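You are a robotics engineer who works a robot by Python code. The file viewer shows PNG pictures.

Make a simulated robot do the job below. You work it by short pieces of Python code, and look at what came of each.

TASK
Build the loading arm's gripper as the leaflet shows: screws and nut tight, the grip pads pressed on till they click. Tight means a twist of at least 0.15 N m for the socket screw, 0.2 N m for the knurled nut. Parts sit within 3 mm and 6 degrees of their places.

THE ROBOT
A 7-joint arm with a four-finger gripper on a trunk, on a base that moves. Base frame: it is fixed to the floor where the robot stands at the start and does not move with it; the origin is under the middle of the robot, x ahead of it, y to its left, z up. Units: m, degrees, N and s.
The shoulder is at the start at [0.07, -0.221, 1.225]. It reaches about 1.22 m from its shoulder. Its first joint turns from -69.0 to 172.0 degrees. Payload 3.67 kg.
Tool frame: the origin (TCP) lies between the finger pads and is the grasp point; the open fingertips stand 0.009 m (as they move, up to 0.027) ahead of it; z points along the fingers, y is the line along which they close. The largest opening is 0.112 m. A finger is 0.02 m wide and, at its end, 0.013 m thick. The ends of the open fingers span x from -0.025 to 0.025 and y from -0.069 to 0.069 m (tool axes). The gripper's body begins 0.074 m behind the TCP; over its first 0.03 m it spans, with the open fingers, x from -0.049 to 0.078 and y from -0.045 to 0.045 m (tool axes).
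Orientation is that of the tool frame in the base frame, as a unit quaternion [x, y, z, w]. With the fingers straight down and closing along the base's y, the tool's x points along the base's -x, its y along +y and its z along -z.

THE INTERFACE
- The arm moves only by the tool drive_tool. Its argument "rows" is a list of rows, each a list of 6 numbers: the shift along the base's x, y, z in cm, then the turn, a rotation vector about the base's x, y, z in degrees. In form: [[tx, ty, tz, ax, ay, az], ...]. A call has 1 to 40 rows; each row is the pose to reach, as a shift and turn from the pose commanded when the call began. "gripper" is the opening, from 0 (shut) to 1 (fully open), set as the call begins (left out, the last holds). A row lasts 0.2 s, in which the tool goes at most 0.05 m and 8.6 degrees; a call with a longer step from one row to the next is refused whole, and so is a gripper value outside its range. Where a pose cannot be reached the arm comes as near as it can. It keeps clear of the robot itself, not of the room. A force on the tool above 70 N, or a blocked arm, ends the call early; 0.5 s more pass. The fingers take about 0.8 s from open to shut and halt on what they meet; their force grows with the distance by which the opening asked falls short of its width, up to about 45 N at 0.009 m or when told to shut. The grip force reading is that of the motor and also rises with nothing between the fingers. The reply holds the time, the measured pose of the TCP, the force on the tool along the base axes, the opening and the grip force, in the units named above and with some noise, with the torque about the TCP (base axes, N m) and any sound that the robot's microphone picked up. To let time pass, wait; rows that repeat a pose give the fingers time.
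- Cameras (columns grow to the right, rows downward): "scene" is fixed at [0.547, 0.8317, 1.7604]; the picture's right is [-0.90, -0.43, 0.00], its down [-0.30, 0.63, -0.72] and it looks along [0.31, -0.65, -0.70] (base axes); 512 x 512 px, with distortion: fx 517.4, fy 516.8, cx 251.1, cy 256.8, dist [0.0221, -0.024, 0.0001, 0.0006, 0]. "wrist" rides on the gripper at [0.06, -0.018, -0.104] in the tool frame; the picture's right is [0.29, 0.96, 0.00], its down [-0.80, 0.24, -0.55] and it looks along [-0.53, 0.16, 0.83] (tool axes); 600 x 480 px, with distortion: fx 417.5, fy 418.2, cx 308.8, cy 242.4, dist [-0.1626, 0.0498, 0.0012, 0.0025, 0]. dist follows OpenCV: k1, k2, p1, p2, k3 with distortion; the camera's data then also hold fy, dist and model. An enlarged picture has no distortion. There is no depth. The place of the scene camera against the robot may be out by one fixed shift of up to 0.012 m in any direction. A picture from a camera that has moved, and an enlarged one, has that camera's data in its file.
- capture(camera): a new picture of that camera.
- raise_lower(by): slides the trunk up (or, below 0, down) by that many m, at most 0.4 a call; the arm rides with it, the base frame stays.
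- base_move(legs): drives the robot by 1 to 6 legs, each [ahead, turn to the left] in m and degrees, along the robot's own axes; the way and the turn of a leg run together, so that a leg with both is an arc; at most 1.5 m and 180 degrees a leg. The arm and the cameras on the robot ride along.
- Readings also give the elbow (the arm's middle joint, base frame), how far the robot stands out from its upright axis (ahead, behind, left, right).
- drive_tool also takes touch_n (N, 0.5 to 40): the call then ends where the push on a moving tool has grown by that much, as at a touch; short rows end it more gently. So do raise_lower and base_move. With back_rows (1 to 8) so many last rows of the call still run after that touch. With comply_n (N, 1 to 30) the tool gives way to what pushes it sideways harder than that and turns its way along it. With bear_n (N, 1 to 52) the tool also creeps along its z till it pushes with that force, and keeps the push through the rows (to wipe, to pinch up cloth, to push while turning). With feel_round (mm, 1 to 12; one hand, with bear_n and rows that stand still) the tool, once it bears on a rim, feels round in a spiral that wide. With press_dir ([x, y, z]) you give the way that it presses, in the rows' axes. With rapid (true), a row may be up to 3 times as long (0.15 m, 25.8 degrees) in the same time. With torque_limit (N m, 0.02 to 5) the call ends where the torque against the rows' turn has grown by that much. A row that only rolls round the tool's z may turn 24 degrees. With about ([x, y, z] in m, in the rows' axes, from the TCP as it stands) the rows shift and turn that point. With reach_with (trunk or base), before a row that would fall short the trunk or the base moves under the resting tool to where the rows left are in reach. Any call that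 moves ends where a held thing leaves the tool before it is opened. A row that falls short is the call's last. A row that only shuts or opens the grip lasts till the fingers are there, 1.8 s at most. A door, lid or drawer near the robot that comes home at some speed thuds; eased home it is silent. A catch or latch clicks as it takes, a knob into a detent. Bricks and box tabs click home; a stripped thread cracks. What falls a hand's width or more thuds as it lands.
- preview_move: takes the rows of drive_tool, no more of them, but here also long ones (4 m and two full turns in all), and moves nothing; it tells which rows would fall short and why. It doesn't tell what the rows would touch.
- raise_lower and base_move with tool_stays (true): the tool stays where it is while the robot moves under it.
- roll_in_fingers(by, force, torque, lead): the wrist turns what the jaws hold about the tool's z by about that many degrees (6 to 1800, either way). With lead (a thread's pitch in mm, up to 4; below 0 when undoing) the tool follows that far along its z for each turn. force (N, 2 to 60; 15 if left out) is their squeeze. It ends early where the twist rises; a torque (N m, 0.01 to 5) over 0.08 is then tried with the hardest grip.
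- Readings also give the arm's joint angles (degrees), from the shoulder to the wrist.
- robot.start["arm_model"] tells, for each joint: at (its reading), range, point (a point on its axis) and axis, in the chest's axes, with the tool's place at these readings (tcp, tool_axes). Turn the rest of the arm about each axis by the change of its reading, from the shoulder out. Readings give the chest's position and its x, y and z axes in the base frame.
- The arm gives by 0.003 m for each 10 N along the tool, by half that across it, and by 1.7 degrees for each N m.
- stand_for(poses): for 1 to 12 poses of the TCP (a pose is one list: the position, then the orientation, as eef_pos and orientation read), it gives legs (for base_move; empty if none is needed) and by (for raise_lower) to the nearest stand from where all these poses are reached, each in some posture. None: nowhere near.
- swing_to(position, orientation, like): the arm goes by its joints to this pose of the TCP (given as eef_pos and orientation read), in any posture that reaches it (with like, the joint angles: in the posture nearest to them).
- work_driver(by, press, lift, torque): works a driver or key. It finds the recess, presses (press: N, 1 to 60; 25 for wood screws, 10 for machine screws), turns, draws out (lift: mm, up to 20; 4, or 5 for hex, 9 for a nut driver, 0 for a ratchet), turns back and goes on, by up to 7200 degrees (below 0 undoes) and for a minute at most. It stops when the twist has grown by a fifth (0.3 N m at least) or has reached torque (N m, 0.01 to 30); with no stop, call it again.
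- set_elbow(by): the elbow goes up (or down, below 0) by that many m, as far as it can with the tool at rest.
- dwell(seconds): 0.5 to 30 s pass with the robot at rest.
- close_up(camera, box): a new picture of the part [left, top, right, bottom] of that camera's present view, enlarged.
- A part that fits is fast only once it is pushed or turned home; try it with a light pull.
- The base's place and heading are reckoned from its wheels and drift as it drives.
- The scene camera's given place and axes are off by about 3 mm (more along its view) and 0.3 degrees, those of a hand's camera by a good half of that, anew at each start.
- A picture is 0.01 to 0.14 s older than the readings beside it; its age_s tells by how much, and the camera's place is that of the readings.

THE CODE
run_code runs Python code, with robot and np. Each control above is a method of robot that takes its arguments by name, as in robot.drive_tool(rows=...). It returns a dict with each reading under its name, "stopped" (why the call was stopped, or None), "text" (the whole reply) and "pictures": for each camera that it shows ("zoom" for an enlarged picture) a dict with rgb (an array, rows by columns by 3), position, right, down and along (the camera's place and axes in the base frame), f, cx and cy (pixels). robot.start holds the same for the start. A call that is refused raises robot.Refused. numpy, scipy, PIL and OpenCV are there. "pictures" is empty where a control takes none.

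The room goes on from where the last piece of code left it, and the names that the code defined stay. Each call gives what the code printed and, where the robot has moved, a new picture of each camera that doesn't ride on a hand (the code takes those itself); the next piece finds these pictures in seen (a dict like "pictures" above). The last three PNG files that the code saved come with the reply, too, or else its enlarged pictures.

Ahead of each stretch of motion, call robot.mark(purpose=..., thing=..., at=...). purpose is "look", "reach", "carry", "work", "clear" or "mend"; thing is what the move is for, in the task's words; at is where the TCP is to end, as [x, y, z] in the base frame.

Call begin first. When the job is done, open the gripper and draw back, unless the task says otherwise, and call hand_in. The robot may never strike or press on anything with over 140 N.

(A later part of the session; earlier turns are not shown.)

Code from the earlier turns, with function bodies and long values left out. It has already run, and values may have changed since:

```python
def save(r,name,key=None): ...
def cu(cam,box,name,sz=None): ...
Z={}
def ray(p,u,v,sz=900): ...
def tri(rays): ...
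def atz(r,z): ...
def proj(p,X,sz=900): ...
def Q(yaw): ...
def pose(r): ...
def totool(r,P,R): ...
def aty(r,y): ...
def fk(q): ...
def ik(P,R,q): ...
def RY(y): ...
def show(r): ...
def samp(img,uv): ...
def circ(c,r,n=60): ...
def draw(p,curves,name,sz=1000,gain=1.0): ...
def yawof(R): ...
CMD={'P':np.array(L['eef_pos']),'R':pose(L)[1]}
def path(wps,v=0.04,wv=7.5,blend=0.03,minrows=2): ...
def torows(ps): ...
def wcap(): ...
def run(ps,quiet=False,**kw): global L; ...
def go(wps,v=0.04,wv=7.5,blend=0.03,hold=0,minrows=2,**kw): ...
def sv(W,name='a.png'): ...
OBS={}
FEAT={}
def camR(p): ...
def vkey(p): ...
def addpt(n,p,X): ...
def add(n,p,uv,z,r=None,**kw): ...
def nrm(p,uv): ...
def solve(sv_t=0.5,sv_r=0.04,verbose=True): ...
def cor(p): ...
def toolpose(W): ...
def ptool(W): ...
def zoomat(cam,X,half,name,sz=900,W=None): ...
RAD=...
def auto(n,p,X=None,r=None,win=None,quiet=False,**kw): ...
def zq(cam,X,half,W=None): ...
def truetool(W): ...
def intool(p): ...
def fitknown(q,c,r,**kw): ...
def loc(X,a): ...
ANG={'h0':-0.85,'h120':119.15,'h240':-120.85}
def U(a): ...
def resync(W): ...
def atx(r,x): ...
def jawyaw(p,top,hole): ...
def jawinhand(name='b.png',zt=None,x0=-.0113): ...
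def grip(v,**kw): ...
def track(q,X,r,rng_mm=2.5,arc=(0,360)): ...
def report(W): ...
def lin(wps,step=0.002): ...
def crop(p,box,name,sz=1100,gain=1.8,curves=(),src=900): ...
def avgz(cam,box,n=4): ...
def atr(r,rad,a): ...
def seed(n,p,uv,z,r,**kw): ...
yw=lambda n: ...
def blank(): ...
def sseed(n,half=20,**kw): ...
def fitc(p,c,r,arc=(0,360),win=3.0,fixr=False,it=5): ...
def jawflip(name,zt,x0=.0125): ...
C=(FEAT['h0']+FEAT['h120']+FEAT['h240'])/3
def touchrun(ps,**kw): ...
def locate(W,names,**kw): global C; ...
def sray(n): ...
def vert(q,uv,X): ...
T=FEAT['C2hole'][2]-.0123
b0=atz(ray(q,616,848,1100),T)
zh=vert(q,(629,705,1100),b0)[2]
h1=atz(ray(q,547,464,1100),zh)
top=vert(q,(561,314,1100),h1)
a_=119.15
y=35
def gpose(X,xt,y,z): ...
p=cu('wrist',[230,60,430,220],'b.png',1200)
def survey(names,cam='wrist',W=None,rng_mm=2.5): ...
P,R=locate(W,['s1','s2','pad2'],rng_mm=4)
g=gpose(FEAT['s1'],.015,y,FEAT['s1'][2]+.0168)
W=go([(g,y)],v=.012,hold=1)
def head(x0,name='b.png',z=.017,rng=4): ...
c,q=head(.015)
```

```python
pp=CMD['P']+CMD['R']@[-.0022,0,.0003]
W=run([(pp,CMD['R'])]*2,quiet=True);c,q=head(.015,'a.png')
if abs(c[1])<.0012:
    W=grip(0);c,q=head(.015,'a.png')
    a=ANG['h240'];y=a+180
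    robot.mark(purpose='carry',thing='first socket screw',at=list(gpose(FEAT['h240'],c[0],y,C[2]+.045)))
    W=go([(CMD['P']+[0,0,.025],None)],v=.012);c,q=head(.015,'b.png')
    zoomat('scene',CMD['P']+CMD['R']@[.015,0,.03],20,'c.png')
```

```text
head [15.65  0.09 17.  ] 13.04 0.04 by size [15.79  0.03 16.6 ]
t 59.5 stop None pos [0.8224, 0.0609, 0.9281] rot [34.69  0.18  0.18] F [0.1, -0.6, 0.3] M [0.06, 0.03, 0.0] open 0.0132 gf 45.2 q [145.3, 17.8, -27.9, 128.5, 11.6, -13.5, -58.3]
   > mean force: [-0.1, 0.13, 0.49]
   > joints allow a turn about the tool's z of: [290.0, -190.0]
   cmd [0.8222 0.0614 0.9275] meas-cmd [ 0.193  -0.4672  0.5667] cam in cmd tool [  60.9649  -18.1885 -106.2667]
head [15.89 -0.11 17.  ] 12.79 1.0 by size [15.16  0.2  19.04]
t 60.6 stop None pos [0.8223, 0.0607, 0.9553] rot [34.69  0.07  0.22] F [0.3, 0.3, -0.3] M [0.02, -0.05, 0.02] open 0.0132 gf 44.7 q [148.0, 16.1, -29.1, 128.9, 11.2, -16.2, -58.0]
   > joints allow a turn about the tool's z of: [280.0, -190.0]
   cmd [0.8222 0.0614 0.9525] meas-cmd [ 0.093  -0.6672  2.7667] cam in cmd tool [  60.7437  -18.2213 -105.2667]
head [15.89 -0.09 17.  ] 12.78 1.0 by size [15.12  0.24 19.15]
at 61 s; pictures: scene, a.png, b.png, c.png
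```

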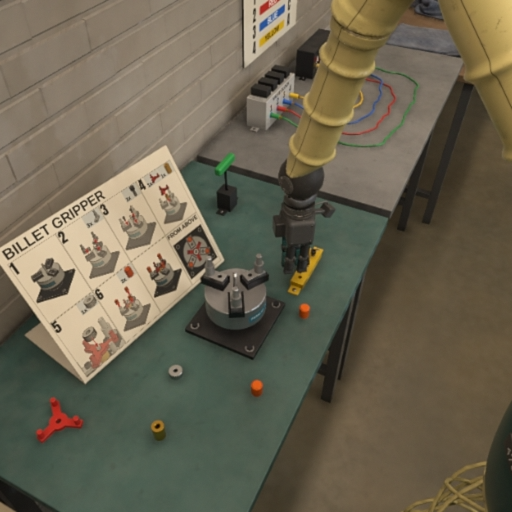

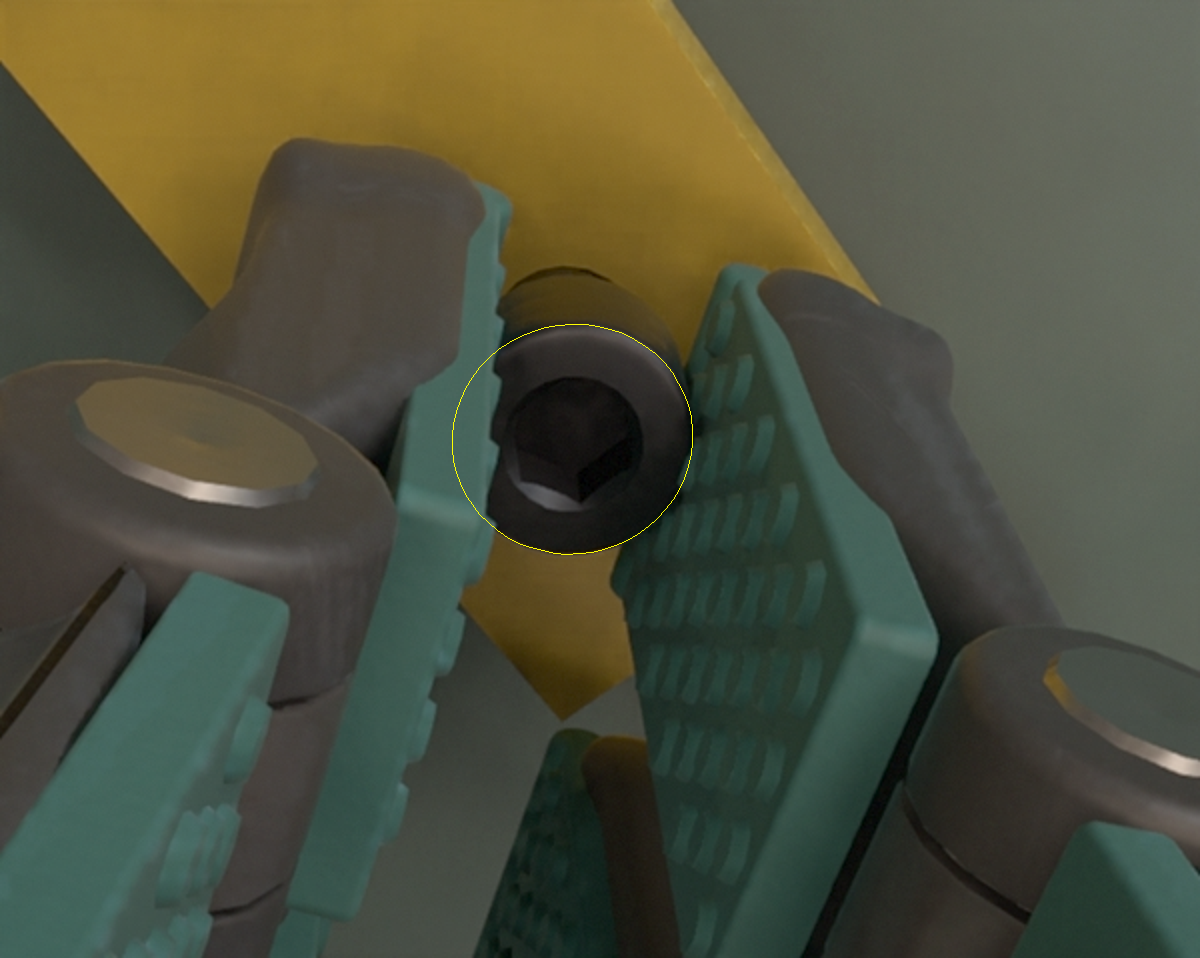

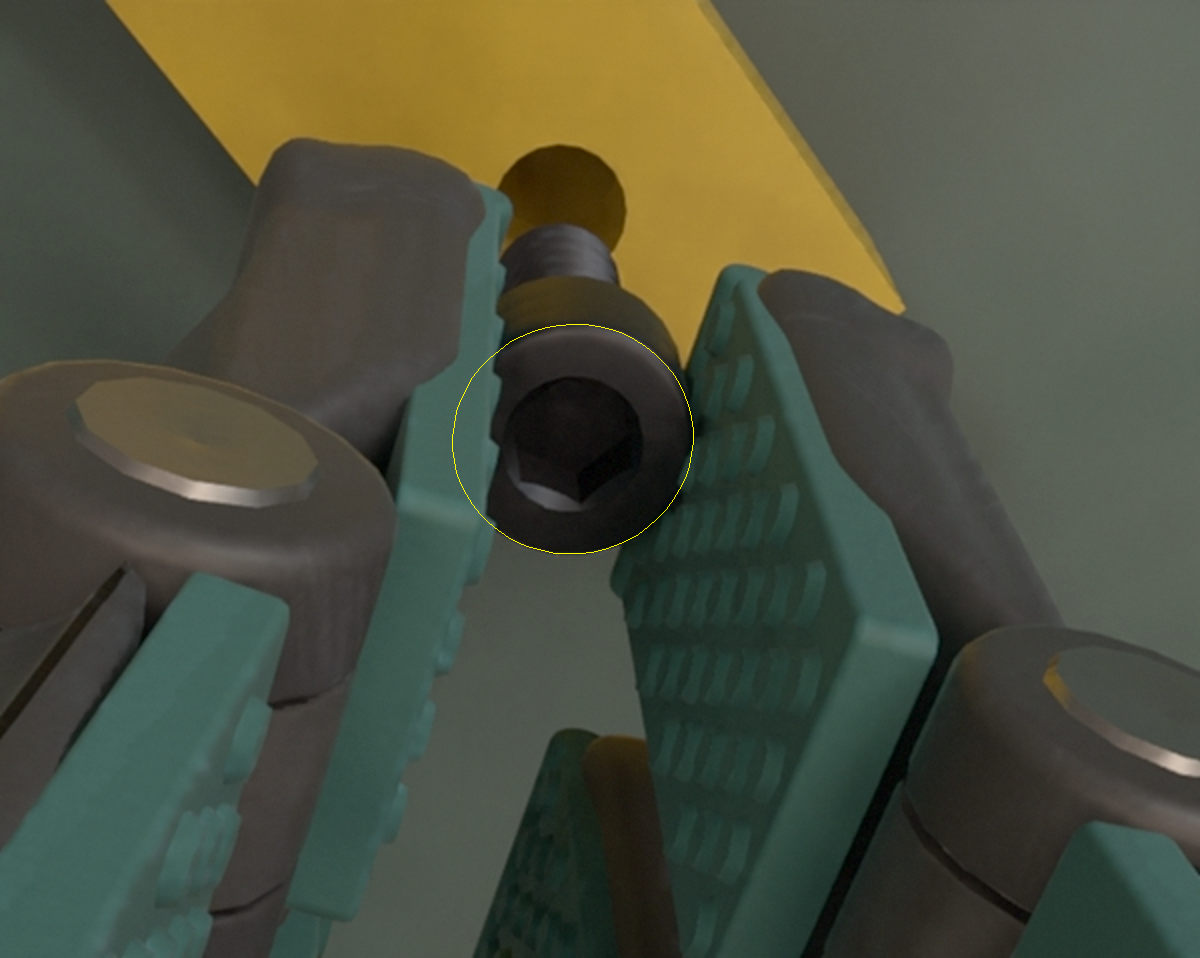

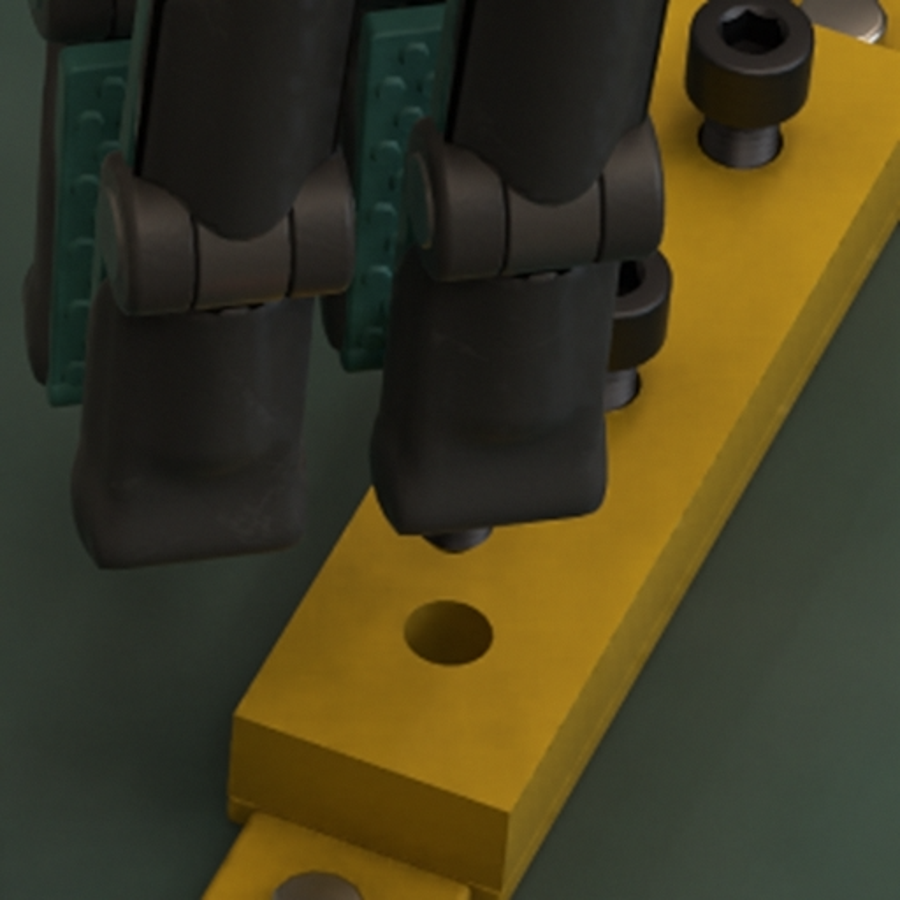

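```python
print(fitc(q,[.0158,0,.0425],.004,arc=(-60,70),win=5,fixr=True))
hx=np.array([.0158,0,.017])
g=gpose(FEAT['h240'],hx[0],y,1.056)
W=go([([.826,.075,1.10],y-10),(g+[0,0,.05],y),(g,y)],blend=.025,v=.038,hold=2);ptool(W);sv(W)
c,q=head(.0158,'b.png')
zoomat('scene',FEAT['h240']+[0,0,.025],25,'c.png');
```

```text
(array([ 0.0159, -0.0003,  0.0425]), 0.004, 0.03630608734269916)
t 63.3 stop None pos [0.8788, 0.1911, 1.0553] rot [58.92  0.16  0.04] F [0.2, 0.0, -0.3] M [0.02, 0.01, 0.0] open 0.0132 gf 44.5 q [153.7, 5.3, -17.7, 123.0, 6.2, -30.6, -62.1]
   > mean force: [-0.02, -0.38, -1.15]
   > joints allow a turn about the tool's z of: [100.0, -170.0]
   cmd [0.8808 0.1937 1.056 ] meas-cmd [-1.9995 -2.6299 -0.7   ] cam in cmd tool [  61.8312  -16.0825 -102.7   ]
   tool by cam [ 878.5  192.9 1054.6] [58.89  0.02 -0.09] -cmd [-2.3 -0.8 -1.4]
head [15.87 -0.1  17.  ] 12.78 1.0 by size [15.1   0.23 19.13]
at 63 s; pictures: scene, a.png, b.png, c.png
```

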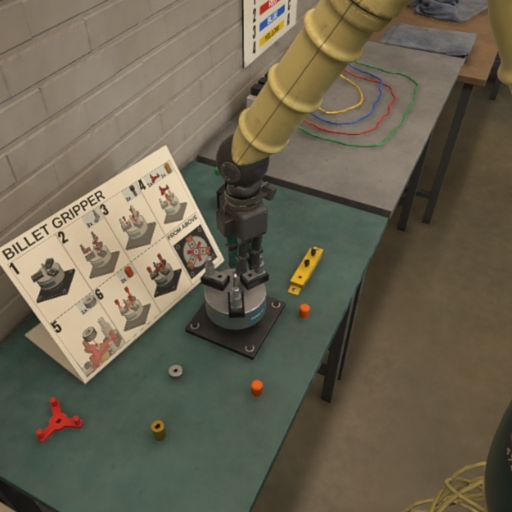

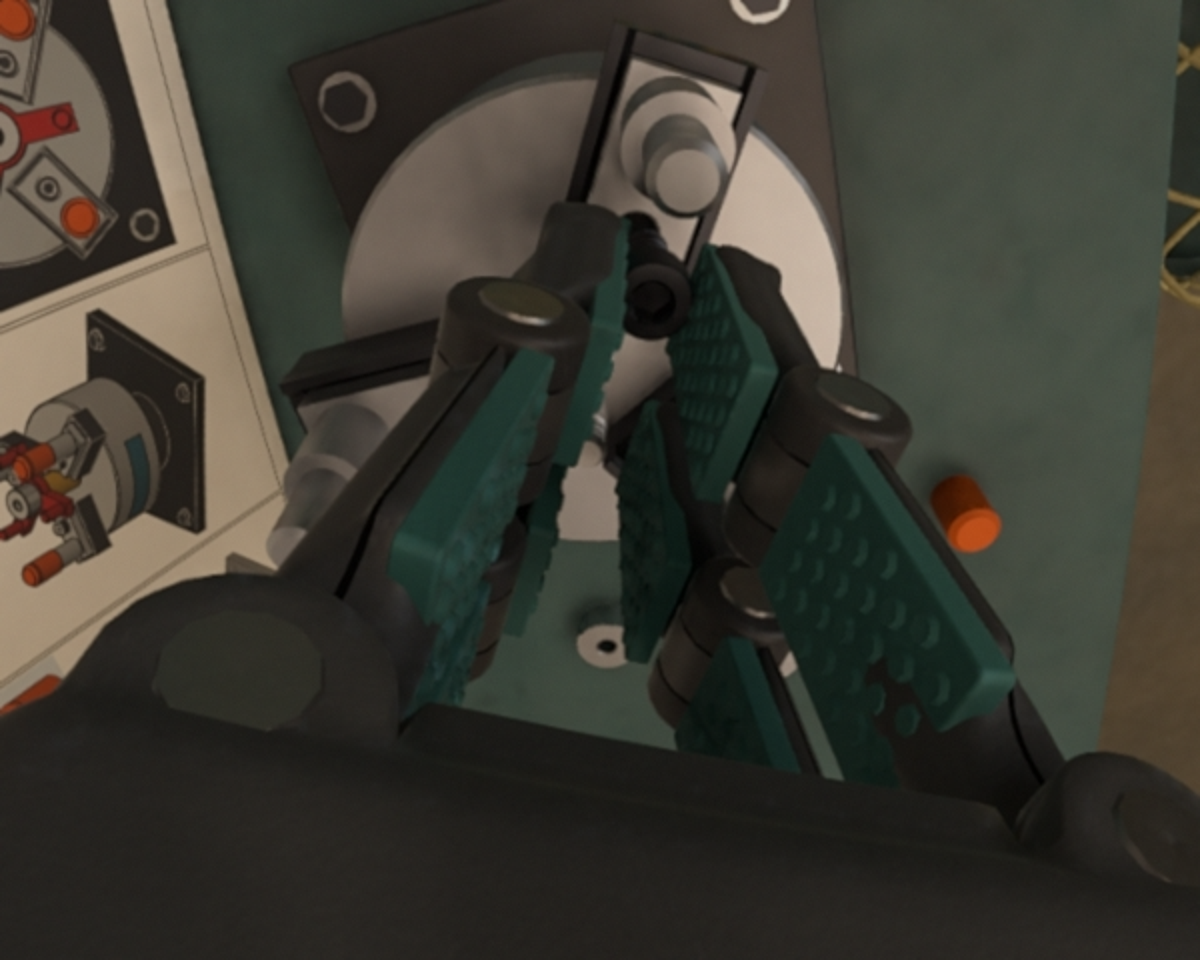

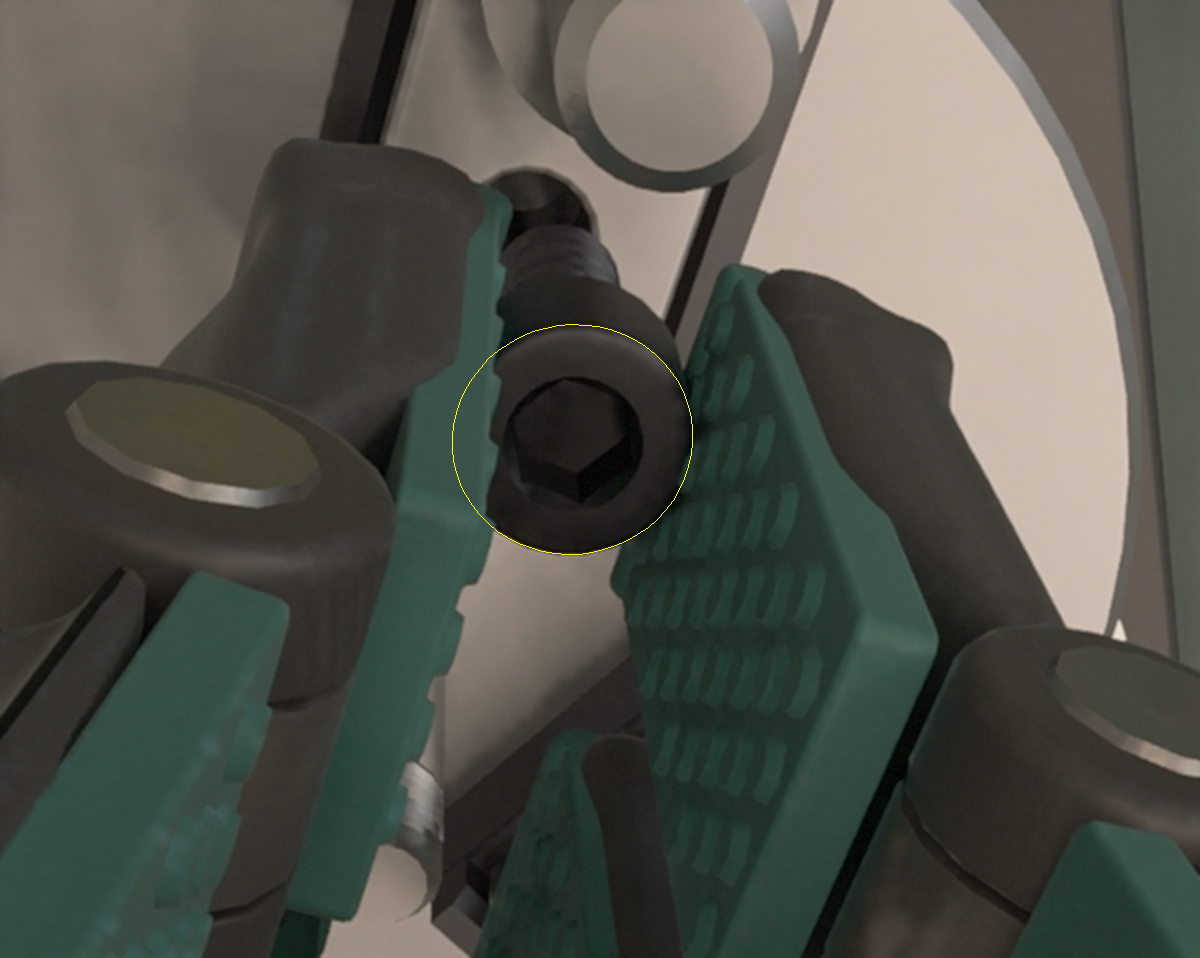

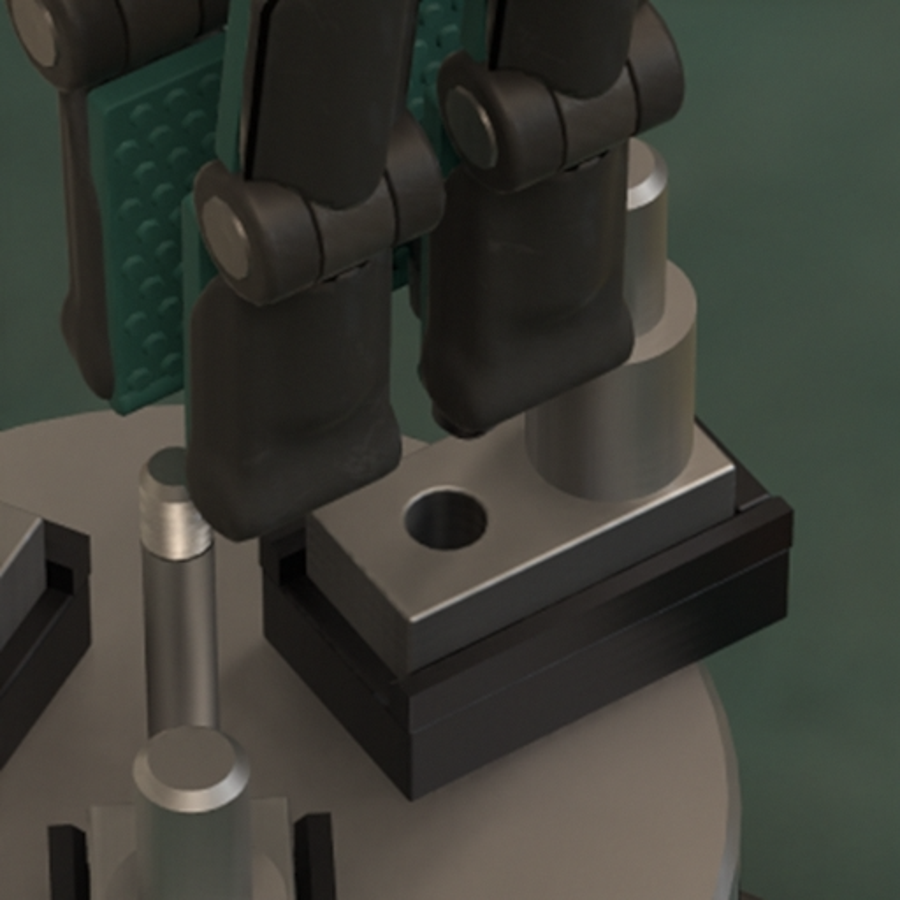

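```python
def sadd(n,p,X,r,rng=2):
    q=cor(p);c,rr,e=track(q,np.array(X),r,rng);print(n,(c-X)*1000,round(rr*2000,2),round(e,3))
    cc=np.array([q['right'],q['down'],q['along']])@(c-q['position']); OBS[(vkey(p),n)]=cc[:2]/cc[2];FEAT[n]=c;RAD[n]=r
sadd('P240',Z['s9'],C+.0573*U(ANG['h240'])+[0,0,.057],.00455)
sadd('P120',Z['s9'],C+.0567*U(ANG['h120'])+[0,0,.057],.00455)
P,R=locate(W,['P240','wFR','pad1'],rng_mm=3)
tip=np.array([.0158,-.0001,.045])
print('tip',loc(P+R@tip,a),'P240',loc(FEAT['P240'],a),'stud in tool',R.T@(FEAT['stud']-P)*1000)
print(fitc(q,R.T@(FEAT['h240']+[0,0,.0123]-P),.0048,arc=(-50,80),win=5,fixr=True));blank()
```

```text
P240 [-0.24    0.2777  0.    ] 9.03 0.058
P120 [-0.1546  0.496   0.    ] 9.01 0.088
   P240 [0.14 0.18] d 8.91 e 0.009 
   wFR [-0.4   1.35] d 17.81 e 0.051 
   pad1 [-0.07  0.65] d 16.02 e 0.047 
scene [ 7.9822 -0.7277 -7.4132 -0.1948 -0.0771  0.0562] mount(tool) [-0.2821 -0.8495 -0.9995] [ 0.0091 -0.0277 -0.0659] pads [ 0.123   0.032   0.0162 -0.0821] rms 0.018658733641966588 0.13316343202277686
true tool [ 878.65  191.84 1055.21] [58.87 -0.   -0.11] -cmd [-2.15 -1.89 -0.79]
tip [38.03 -0.59 27.39] P240 [57.57  0.24 56.3 ] stud in tool [-22.1559  -0.5837  31.122 ]
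(array([ 0.0134, -0.0009,  0.0604]), 0.0048, 0.038680451463482014)
at 63 s; pictures: z.png
```

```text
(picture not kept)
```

```python
CMD['P']=CMD['P']+[-.0009,-.0012,.0006];OFF=np.zeros(3)
tgt=FEAT['P240']-.022*U(a);tgt=(tgt+FEAT['h240'])/2
def aim(tgt,off,P,z,k=.4):
    """command that brings the tool point off over tgt; k of the present error is taken as lasting"""
    g=tgt-CMD['R']@off-k*(P-CMD['P']);g[2]=z;return g
g=aim(tgt,tip,P,1.0445)
W=run([(g+[0,0,d],CMD['R']) for d in(.009,.005,.002,0)],touch_n=4)
P,R=locate(W,['P240','wFR','pad1'],rng_mm=3);print('tip',loc(P+R@tip,a),loc(tgt,a));blank()
```

```text
t 64.4 stop None pos [0.8807, 0.1949, 1.0444] rot [58.92  0.26 -0.01] F [-0.4, 0.8, -0.3] M [0.0, 0.03, 0.02] open 0.0132 gf 44.9 q [152.4, 5.6, -17.2, 122.7, 6.3, -29.5, -61.9]
   > joints allow a turn about the tool's z of: [100.0, -170.0]
   cmd [0.8811 0.1939 1.0445] meas-cmd [-0.4272  0.9685 -0.1   ] cam in cmd tool [  59.3773  -16.0988 -103.8   ]
   P240 [-0.59  1.  ] d 9.01 e 0.009 
   wFR [-0.82  1.45] d 17.91 e 0.053 
   pad1 [-0.96  1.74] d 16.1 e 0.052 
scene [ 8.0792 -0.9064 -7.4433 -0.2016 -0.0752  0.0526] mount(tool) [-0.2753 -0.851  -1.0339] [ 0.0146 -0.0273 -0.0669] pads [ 0.1361  0.0332  0.0317 -0.0841] rms 0.01870326206435165 0.13372494340984592
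true tool [ 880.6   194.31 1044.27] [58.88  0.01 -0.08] -cmd [-0.53  0.38 -0.23]
tip [34.9  -0.14 16.38] [35.39  0.28 27.95]
at 64 s; pictures: scene, z.png
```

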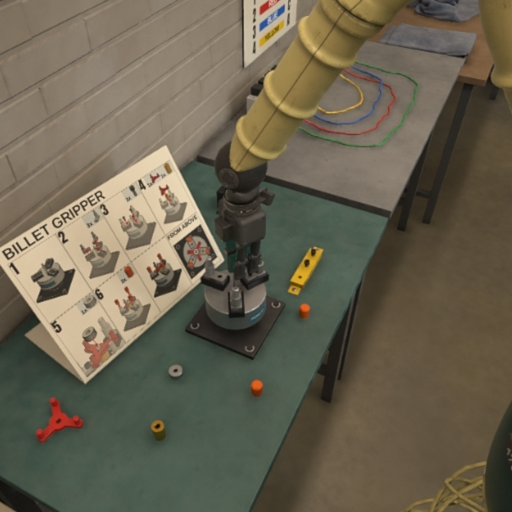

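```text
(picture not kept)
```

```python
g=aim(tgt,tip,P,1.0445,k=.6)
W=touchrun([(g-[0,0,d],CMD['R']) for d in(.002,.0045,.007,.010,.013,.015,.0165,.018,.0195,.021,.0225)],touch_n=4)
P,R=locate(W,['P240','wFR','pad1'],rng_mm=3);print('tip',loc(P+R@tip,a),loc(tgt,a))
c,q=head(.0158,'b.png');zoomat('scene',FEAT['h240']+[0,0,.025],25,'c.png');
```

```text
t 67.0 stop stopped in row 10: the force on the tool changed by as much as was asked; the commanded pose now lies on the row's line, as far along as the tool got pos [0.8797, 0.1935, 1.0251] rot [58.72  0.2  -0.11] F [-0.7, 3.2, 0.7] M [0.04, 0.09, -0.04] open 0.0132 gf 44.8 q [150.5, 6.1, -17.1, 122.8, 7.0, -27.5, -62.6]
   > joints allow a turn about the tool's z of: [120.0, -170.0]
   > stopped in row 10: the force on the tool changed by as much as was asked; the commanded pose now lies on the row's line, as far along as the tool got
   cmd [0.8809 0.1934 1.022 ] meas-cmd [-1.2455  0.0746  3.1   ] cam in cmd tool [  59.5901  -17.4859 -108.2   ]
   cmd now [0.8809 0.1934 1.0257]
   P240 [0.07 0.57] d 9.11 e 0.008 
   wFR [0.43 0.57] d 17.99 e 0.055 
   pad1 [-0.67  1.67] d 16.17 e 0.036 
scene [ 8.3275 -1.3027 -7.3214 -0.222  -0.0725  0.0458] mount(tool) [-0.2895 -0.8318 -1.0488] [ 0.0249 -0.0324 -0.0662] pads [ 0.1374  0.0342  0.0376 -0.0839] rms 0.018526868159425298 0.13375351565131122
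true tool [ 880.76  193.73 1025.23] [58.84  0.08 -0.03] -cmd [-0.19  0.3  -0.42]
tip [35.3   0.24 -2.75] [35.38  0.29 27.87]
head [15.95 -0.47 17.  ] 12.97 1.0 by size [15.85 -0.42 17.3 ]
at 67 s; pictures: scene, b.png, c.png
```

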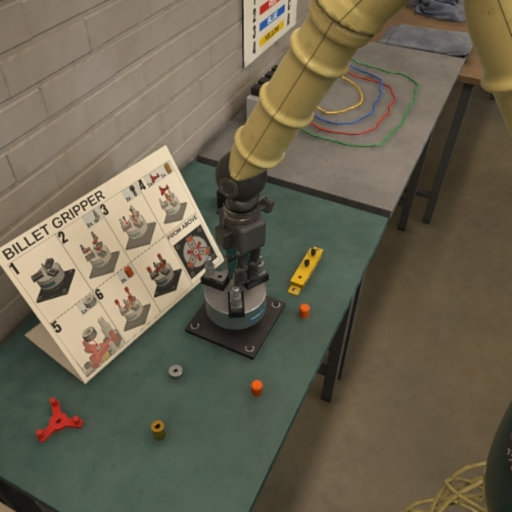

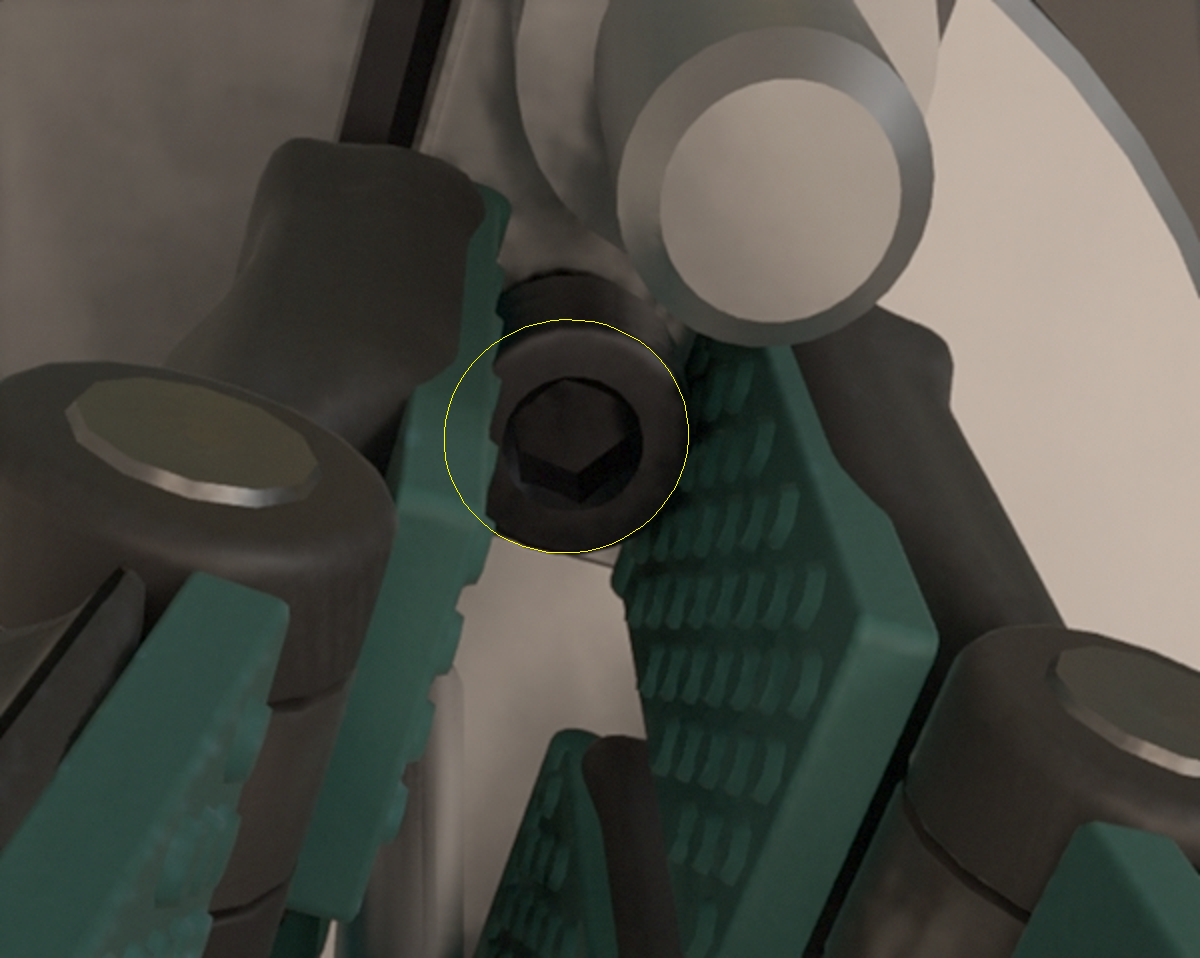

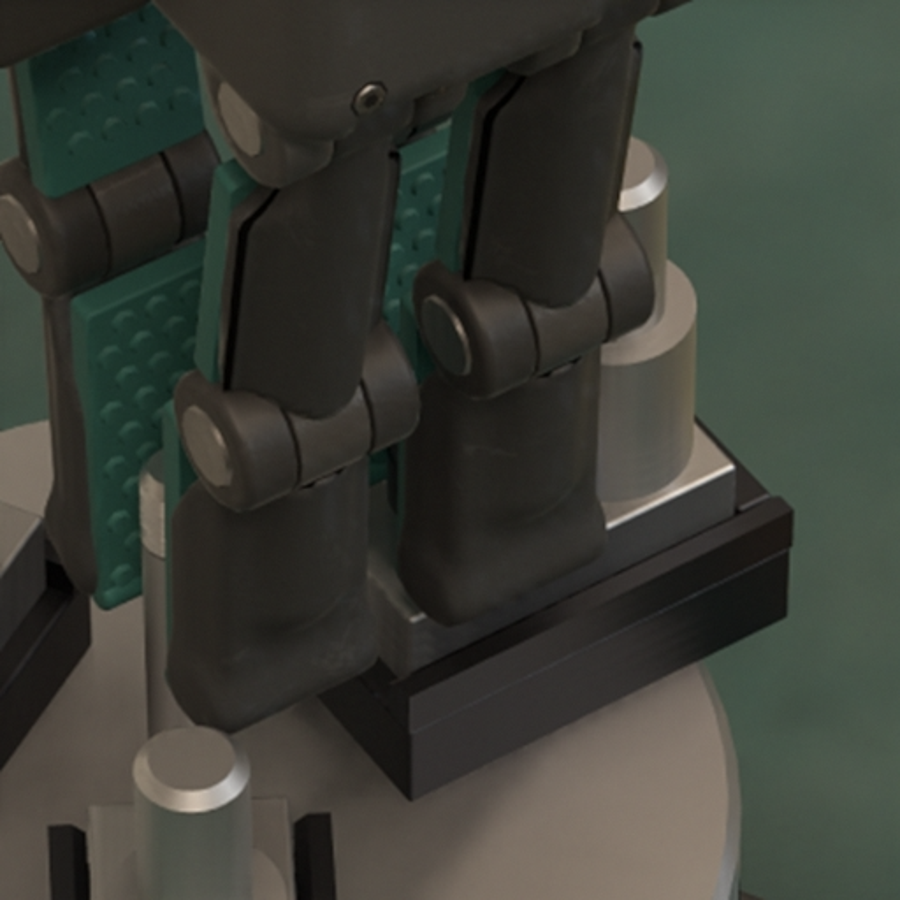

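```python
robot.mark(purpose='clear',thing='first socket screw',at=list(CMD['P']+[0,0,.06]))
W=grip(.22);c,q=head(.0158,'a.png',z=.0175)
y=8
g=gpose(FEAT['s2'],-.0155,y,FEAT['s2'][2]+.0162)
robot.mark(purpose='reach',thing='second socket screw',at=list(g))
W=go([(CMD['P']+[0,0,.04],None),(CMD['P']+[-.003,-.005,.075],57),(g+[.01,.03,.15],y+10),(g+[0,0,.04],y),(g,y)],blend=.03,gripper=.25,hold=2,v=.038);ptool(W)
c,q=head(-.0155,'b.png')
zoomat('scene',FEAT['h240']+[0,0,.025],25,'c.png');
```

```text
t 67.5 stop None pos [0.8817, 0.1925, 1.024] rot [59.23  0.31  0.09] F [0.0, 1.1, -0.8] M [0.0, -0.01, 0.0] open 0.0247 gf 0.0 q [150.4, 6.4, -17.1, 122.7, 6.7, -27.6, -63.0]
   > mean force: [-0.18, 0.3, -0.17]
   > joints allow a turn about the tool's z of: [120.0, -170.0]
   cmd [0.8809 0.1934 1.0257] meas-cmd [ 0.7545 -0.9254 -1.6524] cam in cmd tool [  59.9727  -20.1605 -104.5476]
head [14.8   1.54 17.5 ] 13.09 1.0 by size [15.1   1.41 16.69]
t 70.8 stop None pos [0.7915, 0.0103, 0.9293] rot [ 7.68 -0.11  0.12] F [-0.6, 1.0, 0.3] M [-0.03, -0.02, 0.0] open 0.028 gf 0.1 q [147.2, 20.3, -34.4, 130.7, 18.8, -12.0, -45.1]
   > mean force: [0.43, -0.25, -0.25]
   > joints allow a turn about the tool's z of: [270.0, -210.0]
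   cmd [0.7922 0.0094 0.9275] meas-cmd [-0.6788  0.8602  1.7803] cam in cmd tool [  61.9176  -16.7859 -105.8803]
   tool by cam [790.4  10.2 929.5] [ 7.82 -0.13 -0.01] -cmd [-1.7  0.7  2. ]
head [-16.29  -1.04  17.  ] 12.79 0.11 by size [-17.51  -0.75  18.97]
at 71 s; pictures: scene, a.png, b.png, c.png
```

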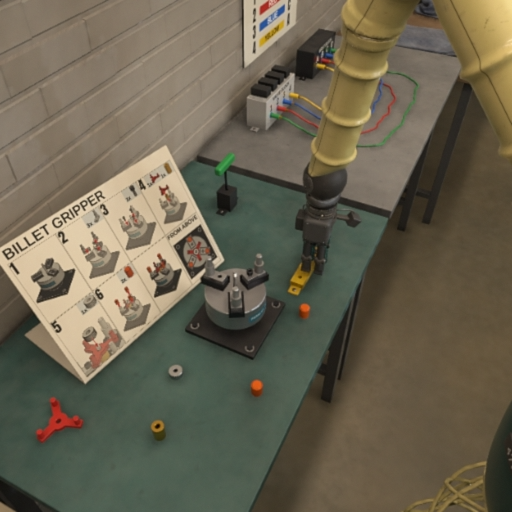

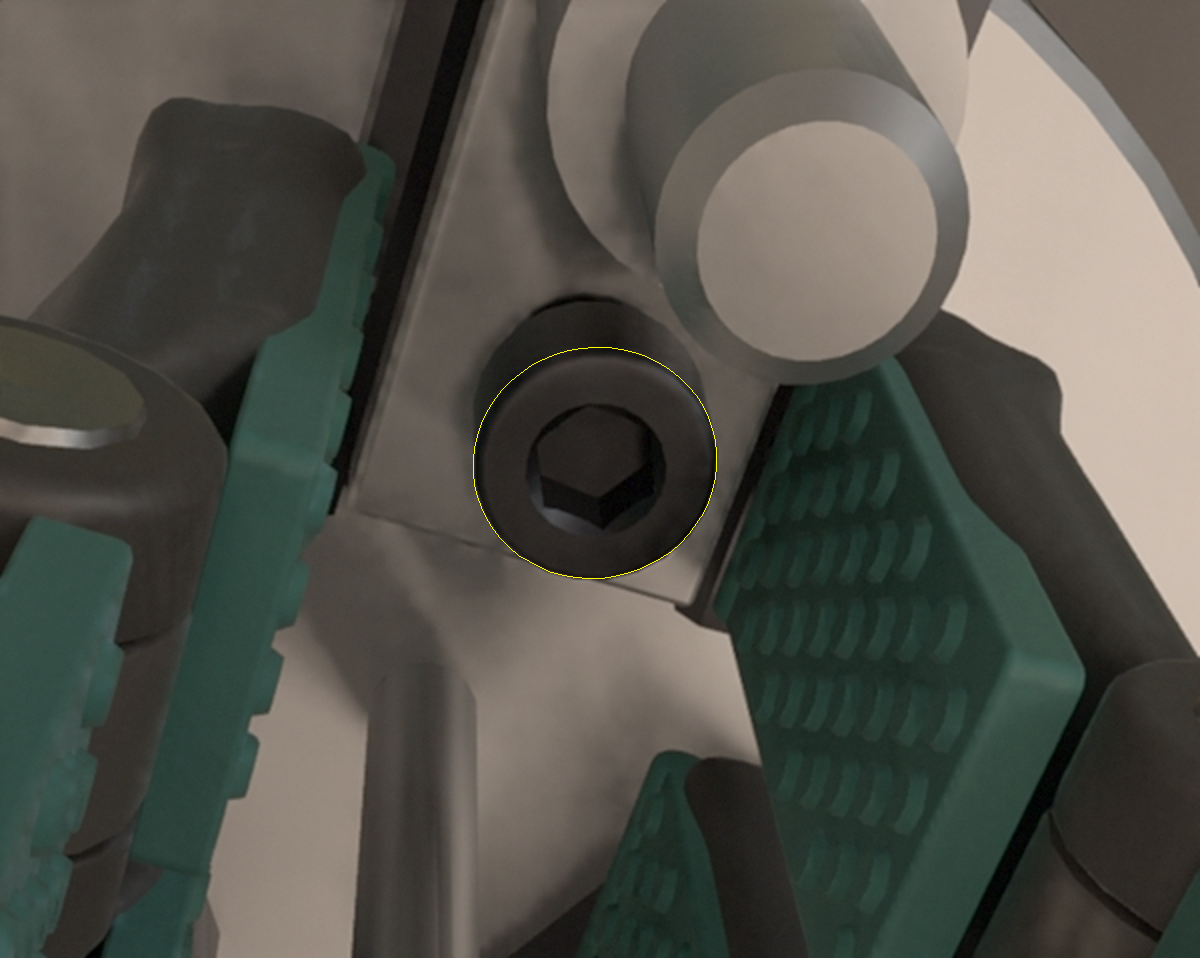

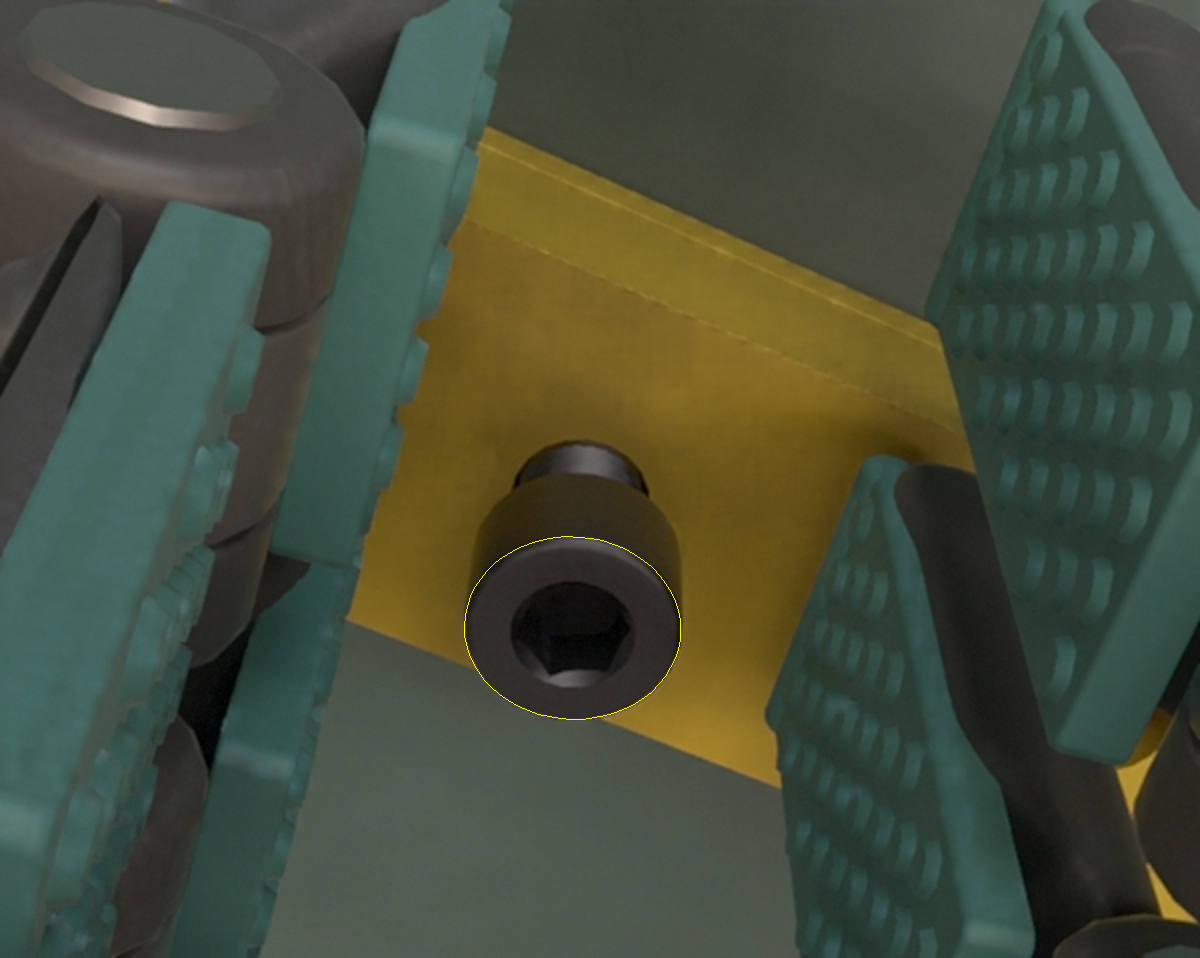

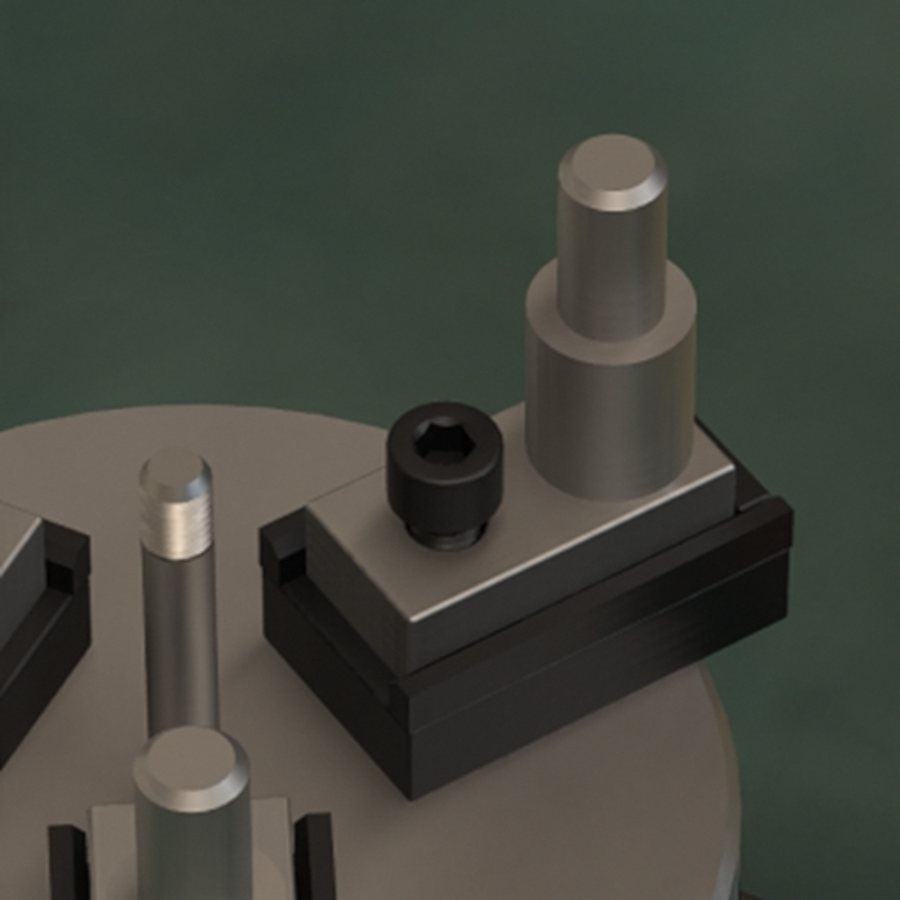

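```python
W=run([(CMD['P']+[.0005,-.0004,-.0005],CMD['R'])],quiet=True);c,q=head(-.0165,'a.png',z=.018)
W=grip(0);c,q=head(-.0165,'b.png',z=.018,rng=2)
```

```text
head [-16.01  -0.1   18.  ] 12.99 0.11 by size [-16.08  -0.08  18.12]
t 72.2 stop None pos [0.7924, 0.0092, 0.928] rot [ 7.68 -0.11  0.12] F [0.2, 0.0, 1.6] M [0.07, -0.01, 0.0] open 0.0128 gf 44.4 q [147.0, 20.4, -34.4, 130.5, 18.8, -12.1, -45.1]
   > mean force: [0.0, 0.03, 0.28]
   > joints allow a turn about the tool's z of: [270.0, -210.0]
   cmd [0.7927 0.009  0.927 ] meas-cmd [-0.2788  0.1602  0.9803] cam in cmd tool [  60.5017  -17.4898 -104.9803]
head [-16.06   0.08  18.  ] 12.98 1.0 by size [-16.15   0.11  18.16]
at 72 s; pictures: scene, a.png, b.png
```

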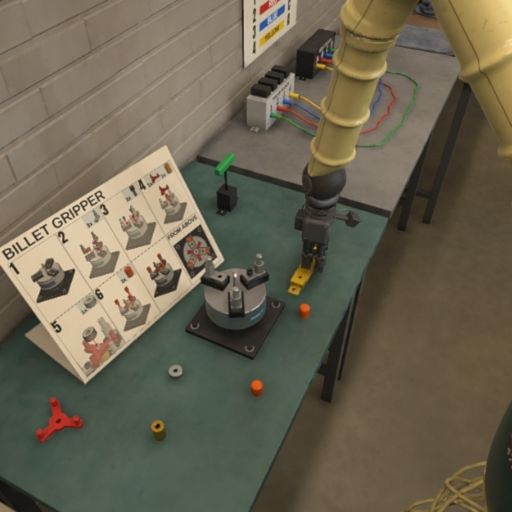

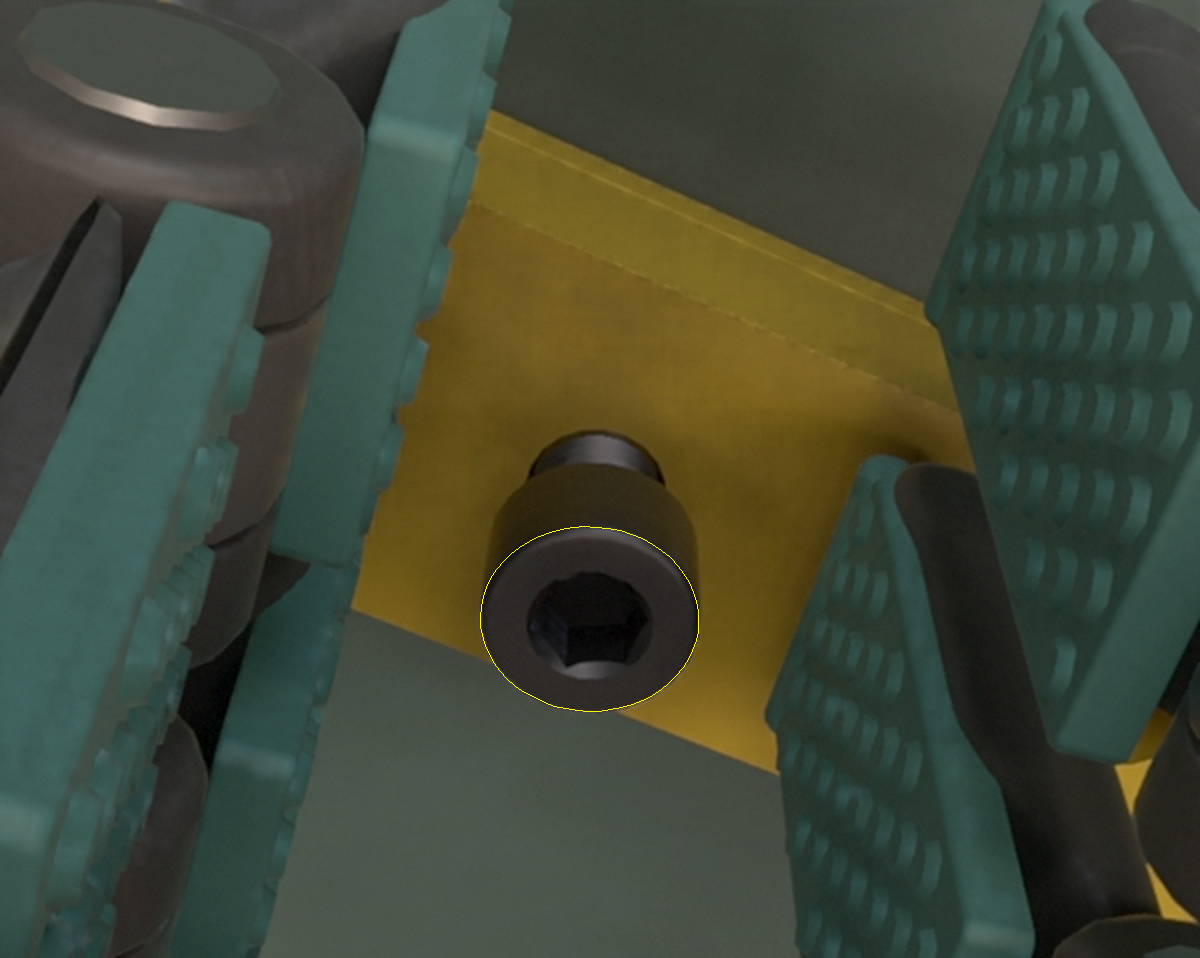

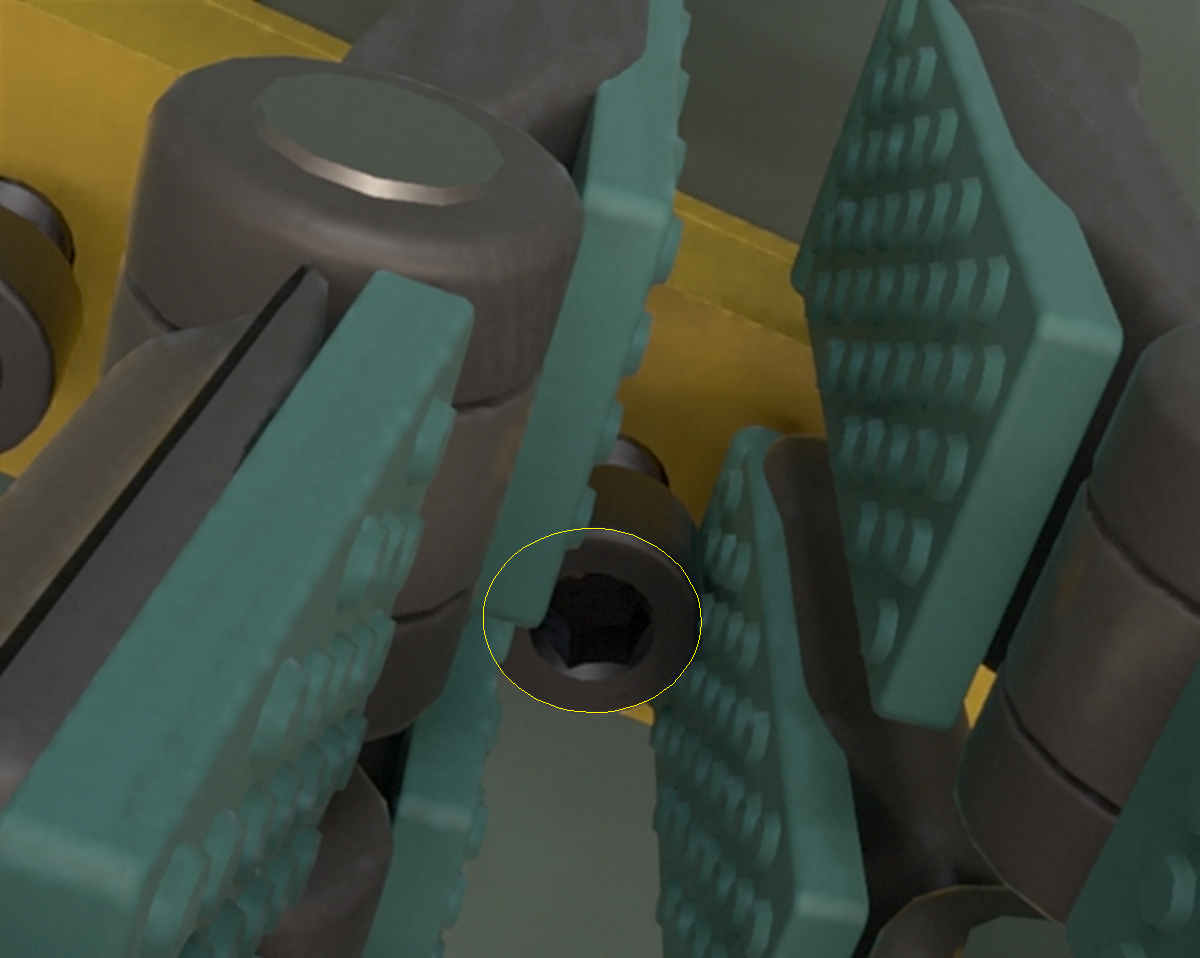

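```python
pS=zq('scene',C+[0,0,.035],38)
sadd('P0',pS,C+.0575*U(ANG['h0'])+[0,0,.0567],.00455)
a=ANG['h0'];y=a;tip=np.array([-.0161,0,.046])
tgt=(FEAT['P0']-.022*U(a)+FEAT['h0'])/2;print(loc(tgt,a))
g=gpose(tgt,tip[0],y,1.056)
robot.mark(purpose='carry',thing='second socket screw',at=list(gpose(tgt,tip[0],y,1.026)))
p0=CMD['P'].copy()
ps=[(p0+[0,0,d],CMD['R']) for d in(.004,.012)]
sv_=dict(CMD);CMD['P']=ps[-1][0];ps+=path([(p0+[0,0,.045],None),([.83,.08,1.112],y+3),(g+[0,0,.052],y),(g,y)],v=.038,blend=.025);CMD.update(sv_)
W=run(ps+[ps[-1]]*2);ptool(W);sv(W)
c,q=head(-.0161,'b.png',z=.018,rng=2)
zoomat('scene',FEAT['h0']+[0,0,.025],25,'c.png');
```

```text
P0 [-0.3963  0.1502  0.    ] 9.0 0.274
[35.07  0.17 28.48]
t 75.5 stop None pos [0.9087, 0.2123, 1.0539] rot [-1.03  0.12 -0.23] F [-1.1, 0.1, -0.1] M [-0.01, 0.0, -0.01] open 0.0128 gf 44.8 q [146.7, -7.2, -24.9, 118.6, 32.1, -37.3, -23.2]
   > mean force: [0.36, 0.4, -0.88]
   > joints allow a turn about the tool's z of: [40.0, -230.0]
   cmd [0.9095 0.2104 1.056 ] meas-cmd [-0.7752  1.8534 -2.1   ] cam in cmd tool [  61.7259  -17.2641 -104.3   ]
   tool by cam [ 907.7  210.6 1056.2] [-0.91  0.05 -0.3 ] -cmd [-1.8  0.2  0.2]
head [-16.21   0.19  18.  ] 12.71 1.0 by size [-17.94   0.62  20.79]
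at 76 s; pictures: scene, a.png, b.png, c.png
```

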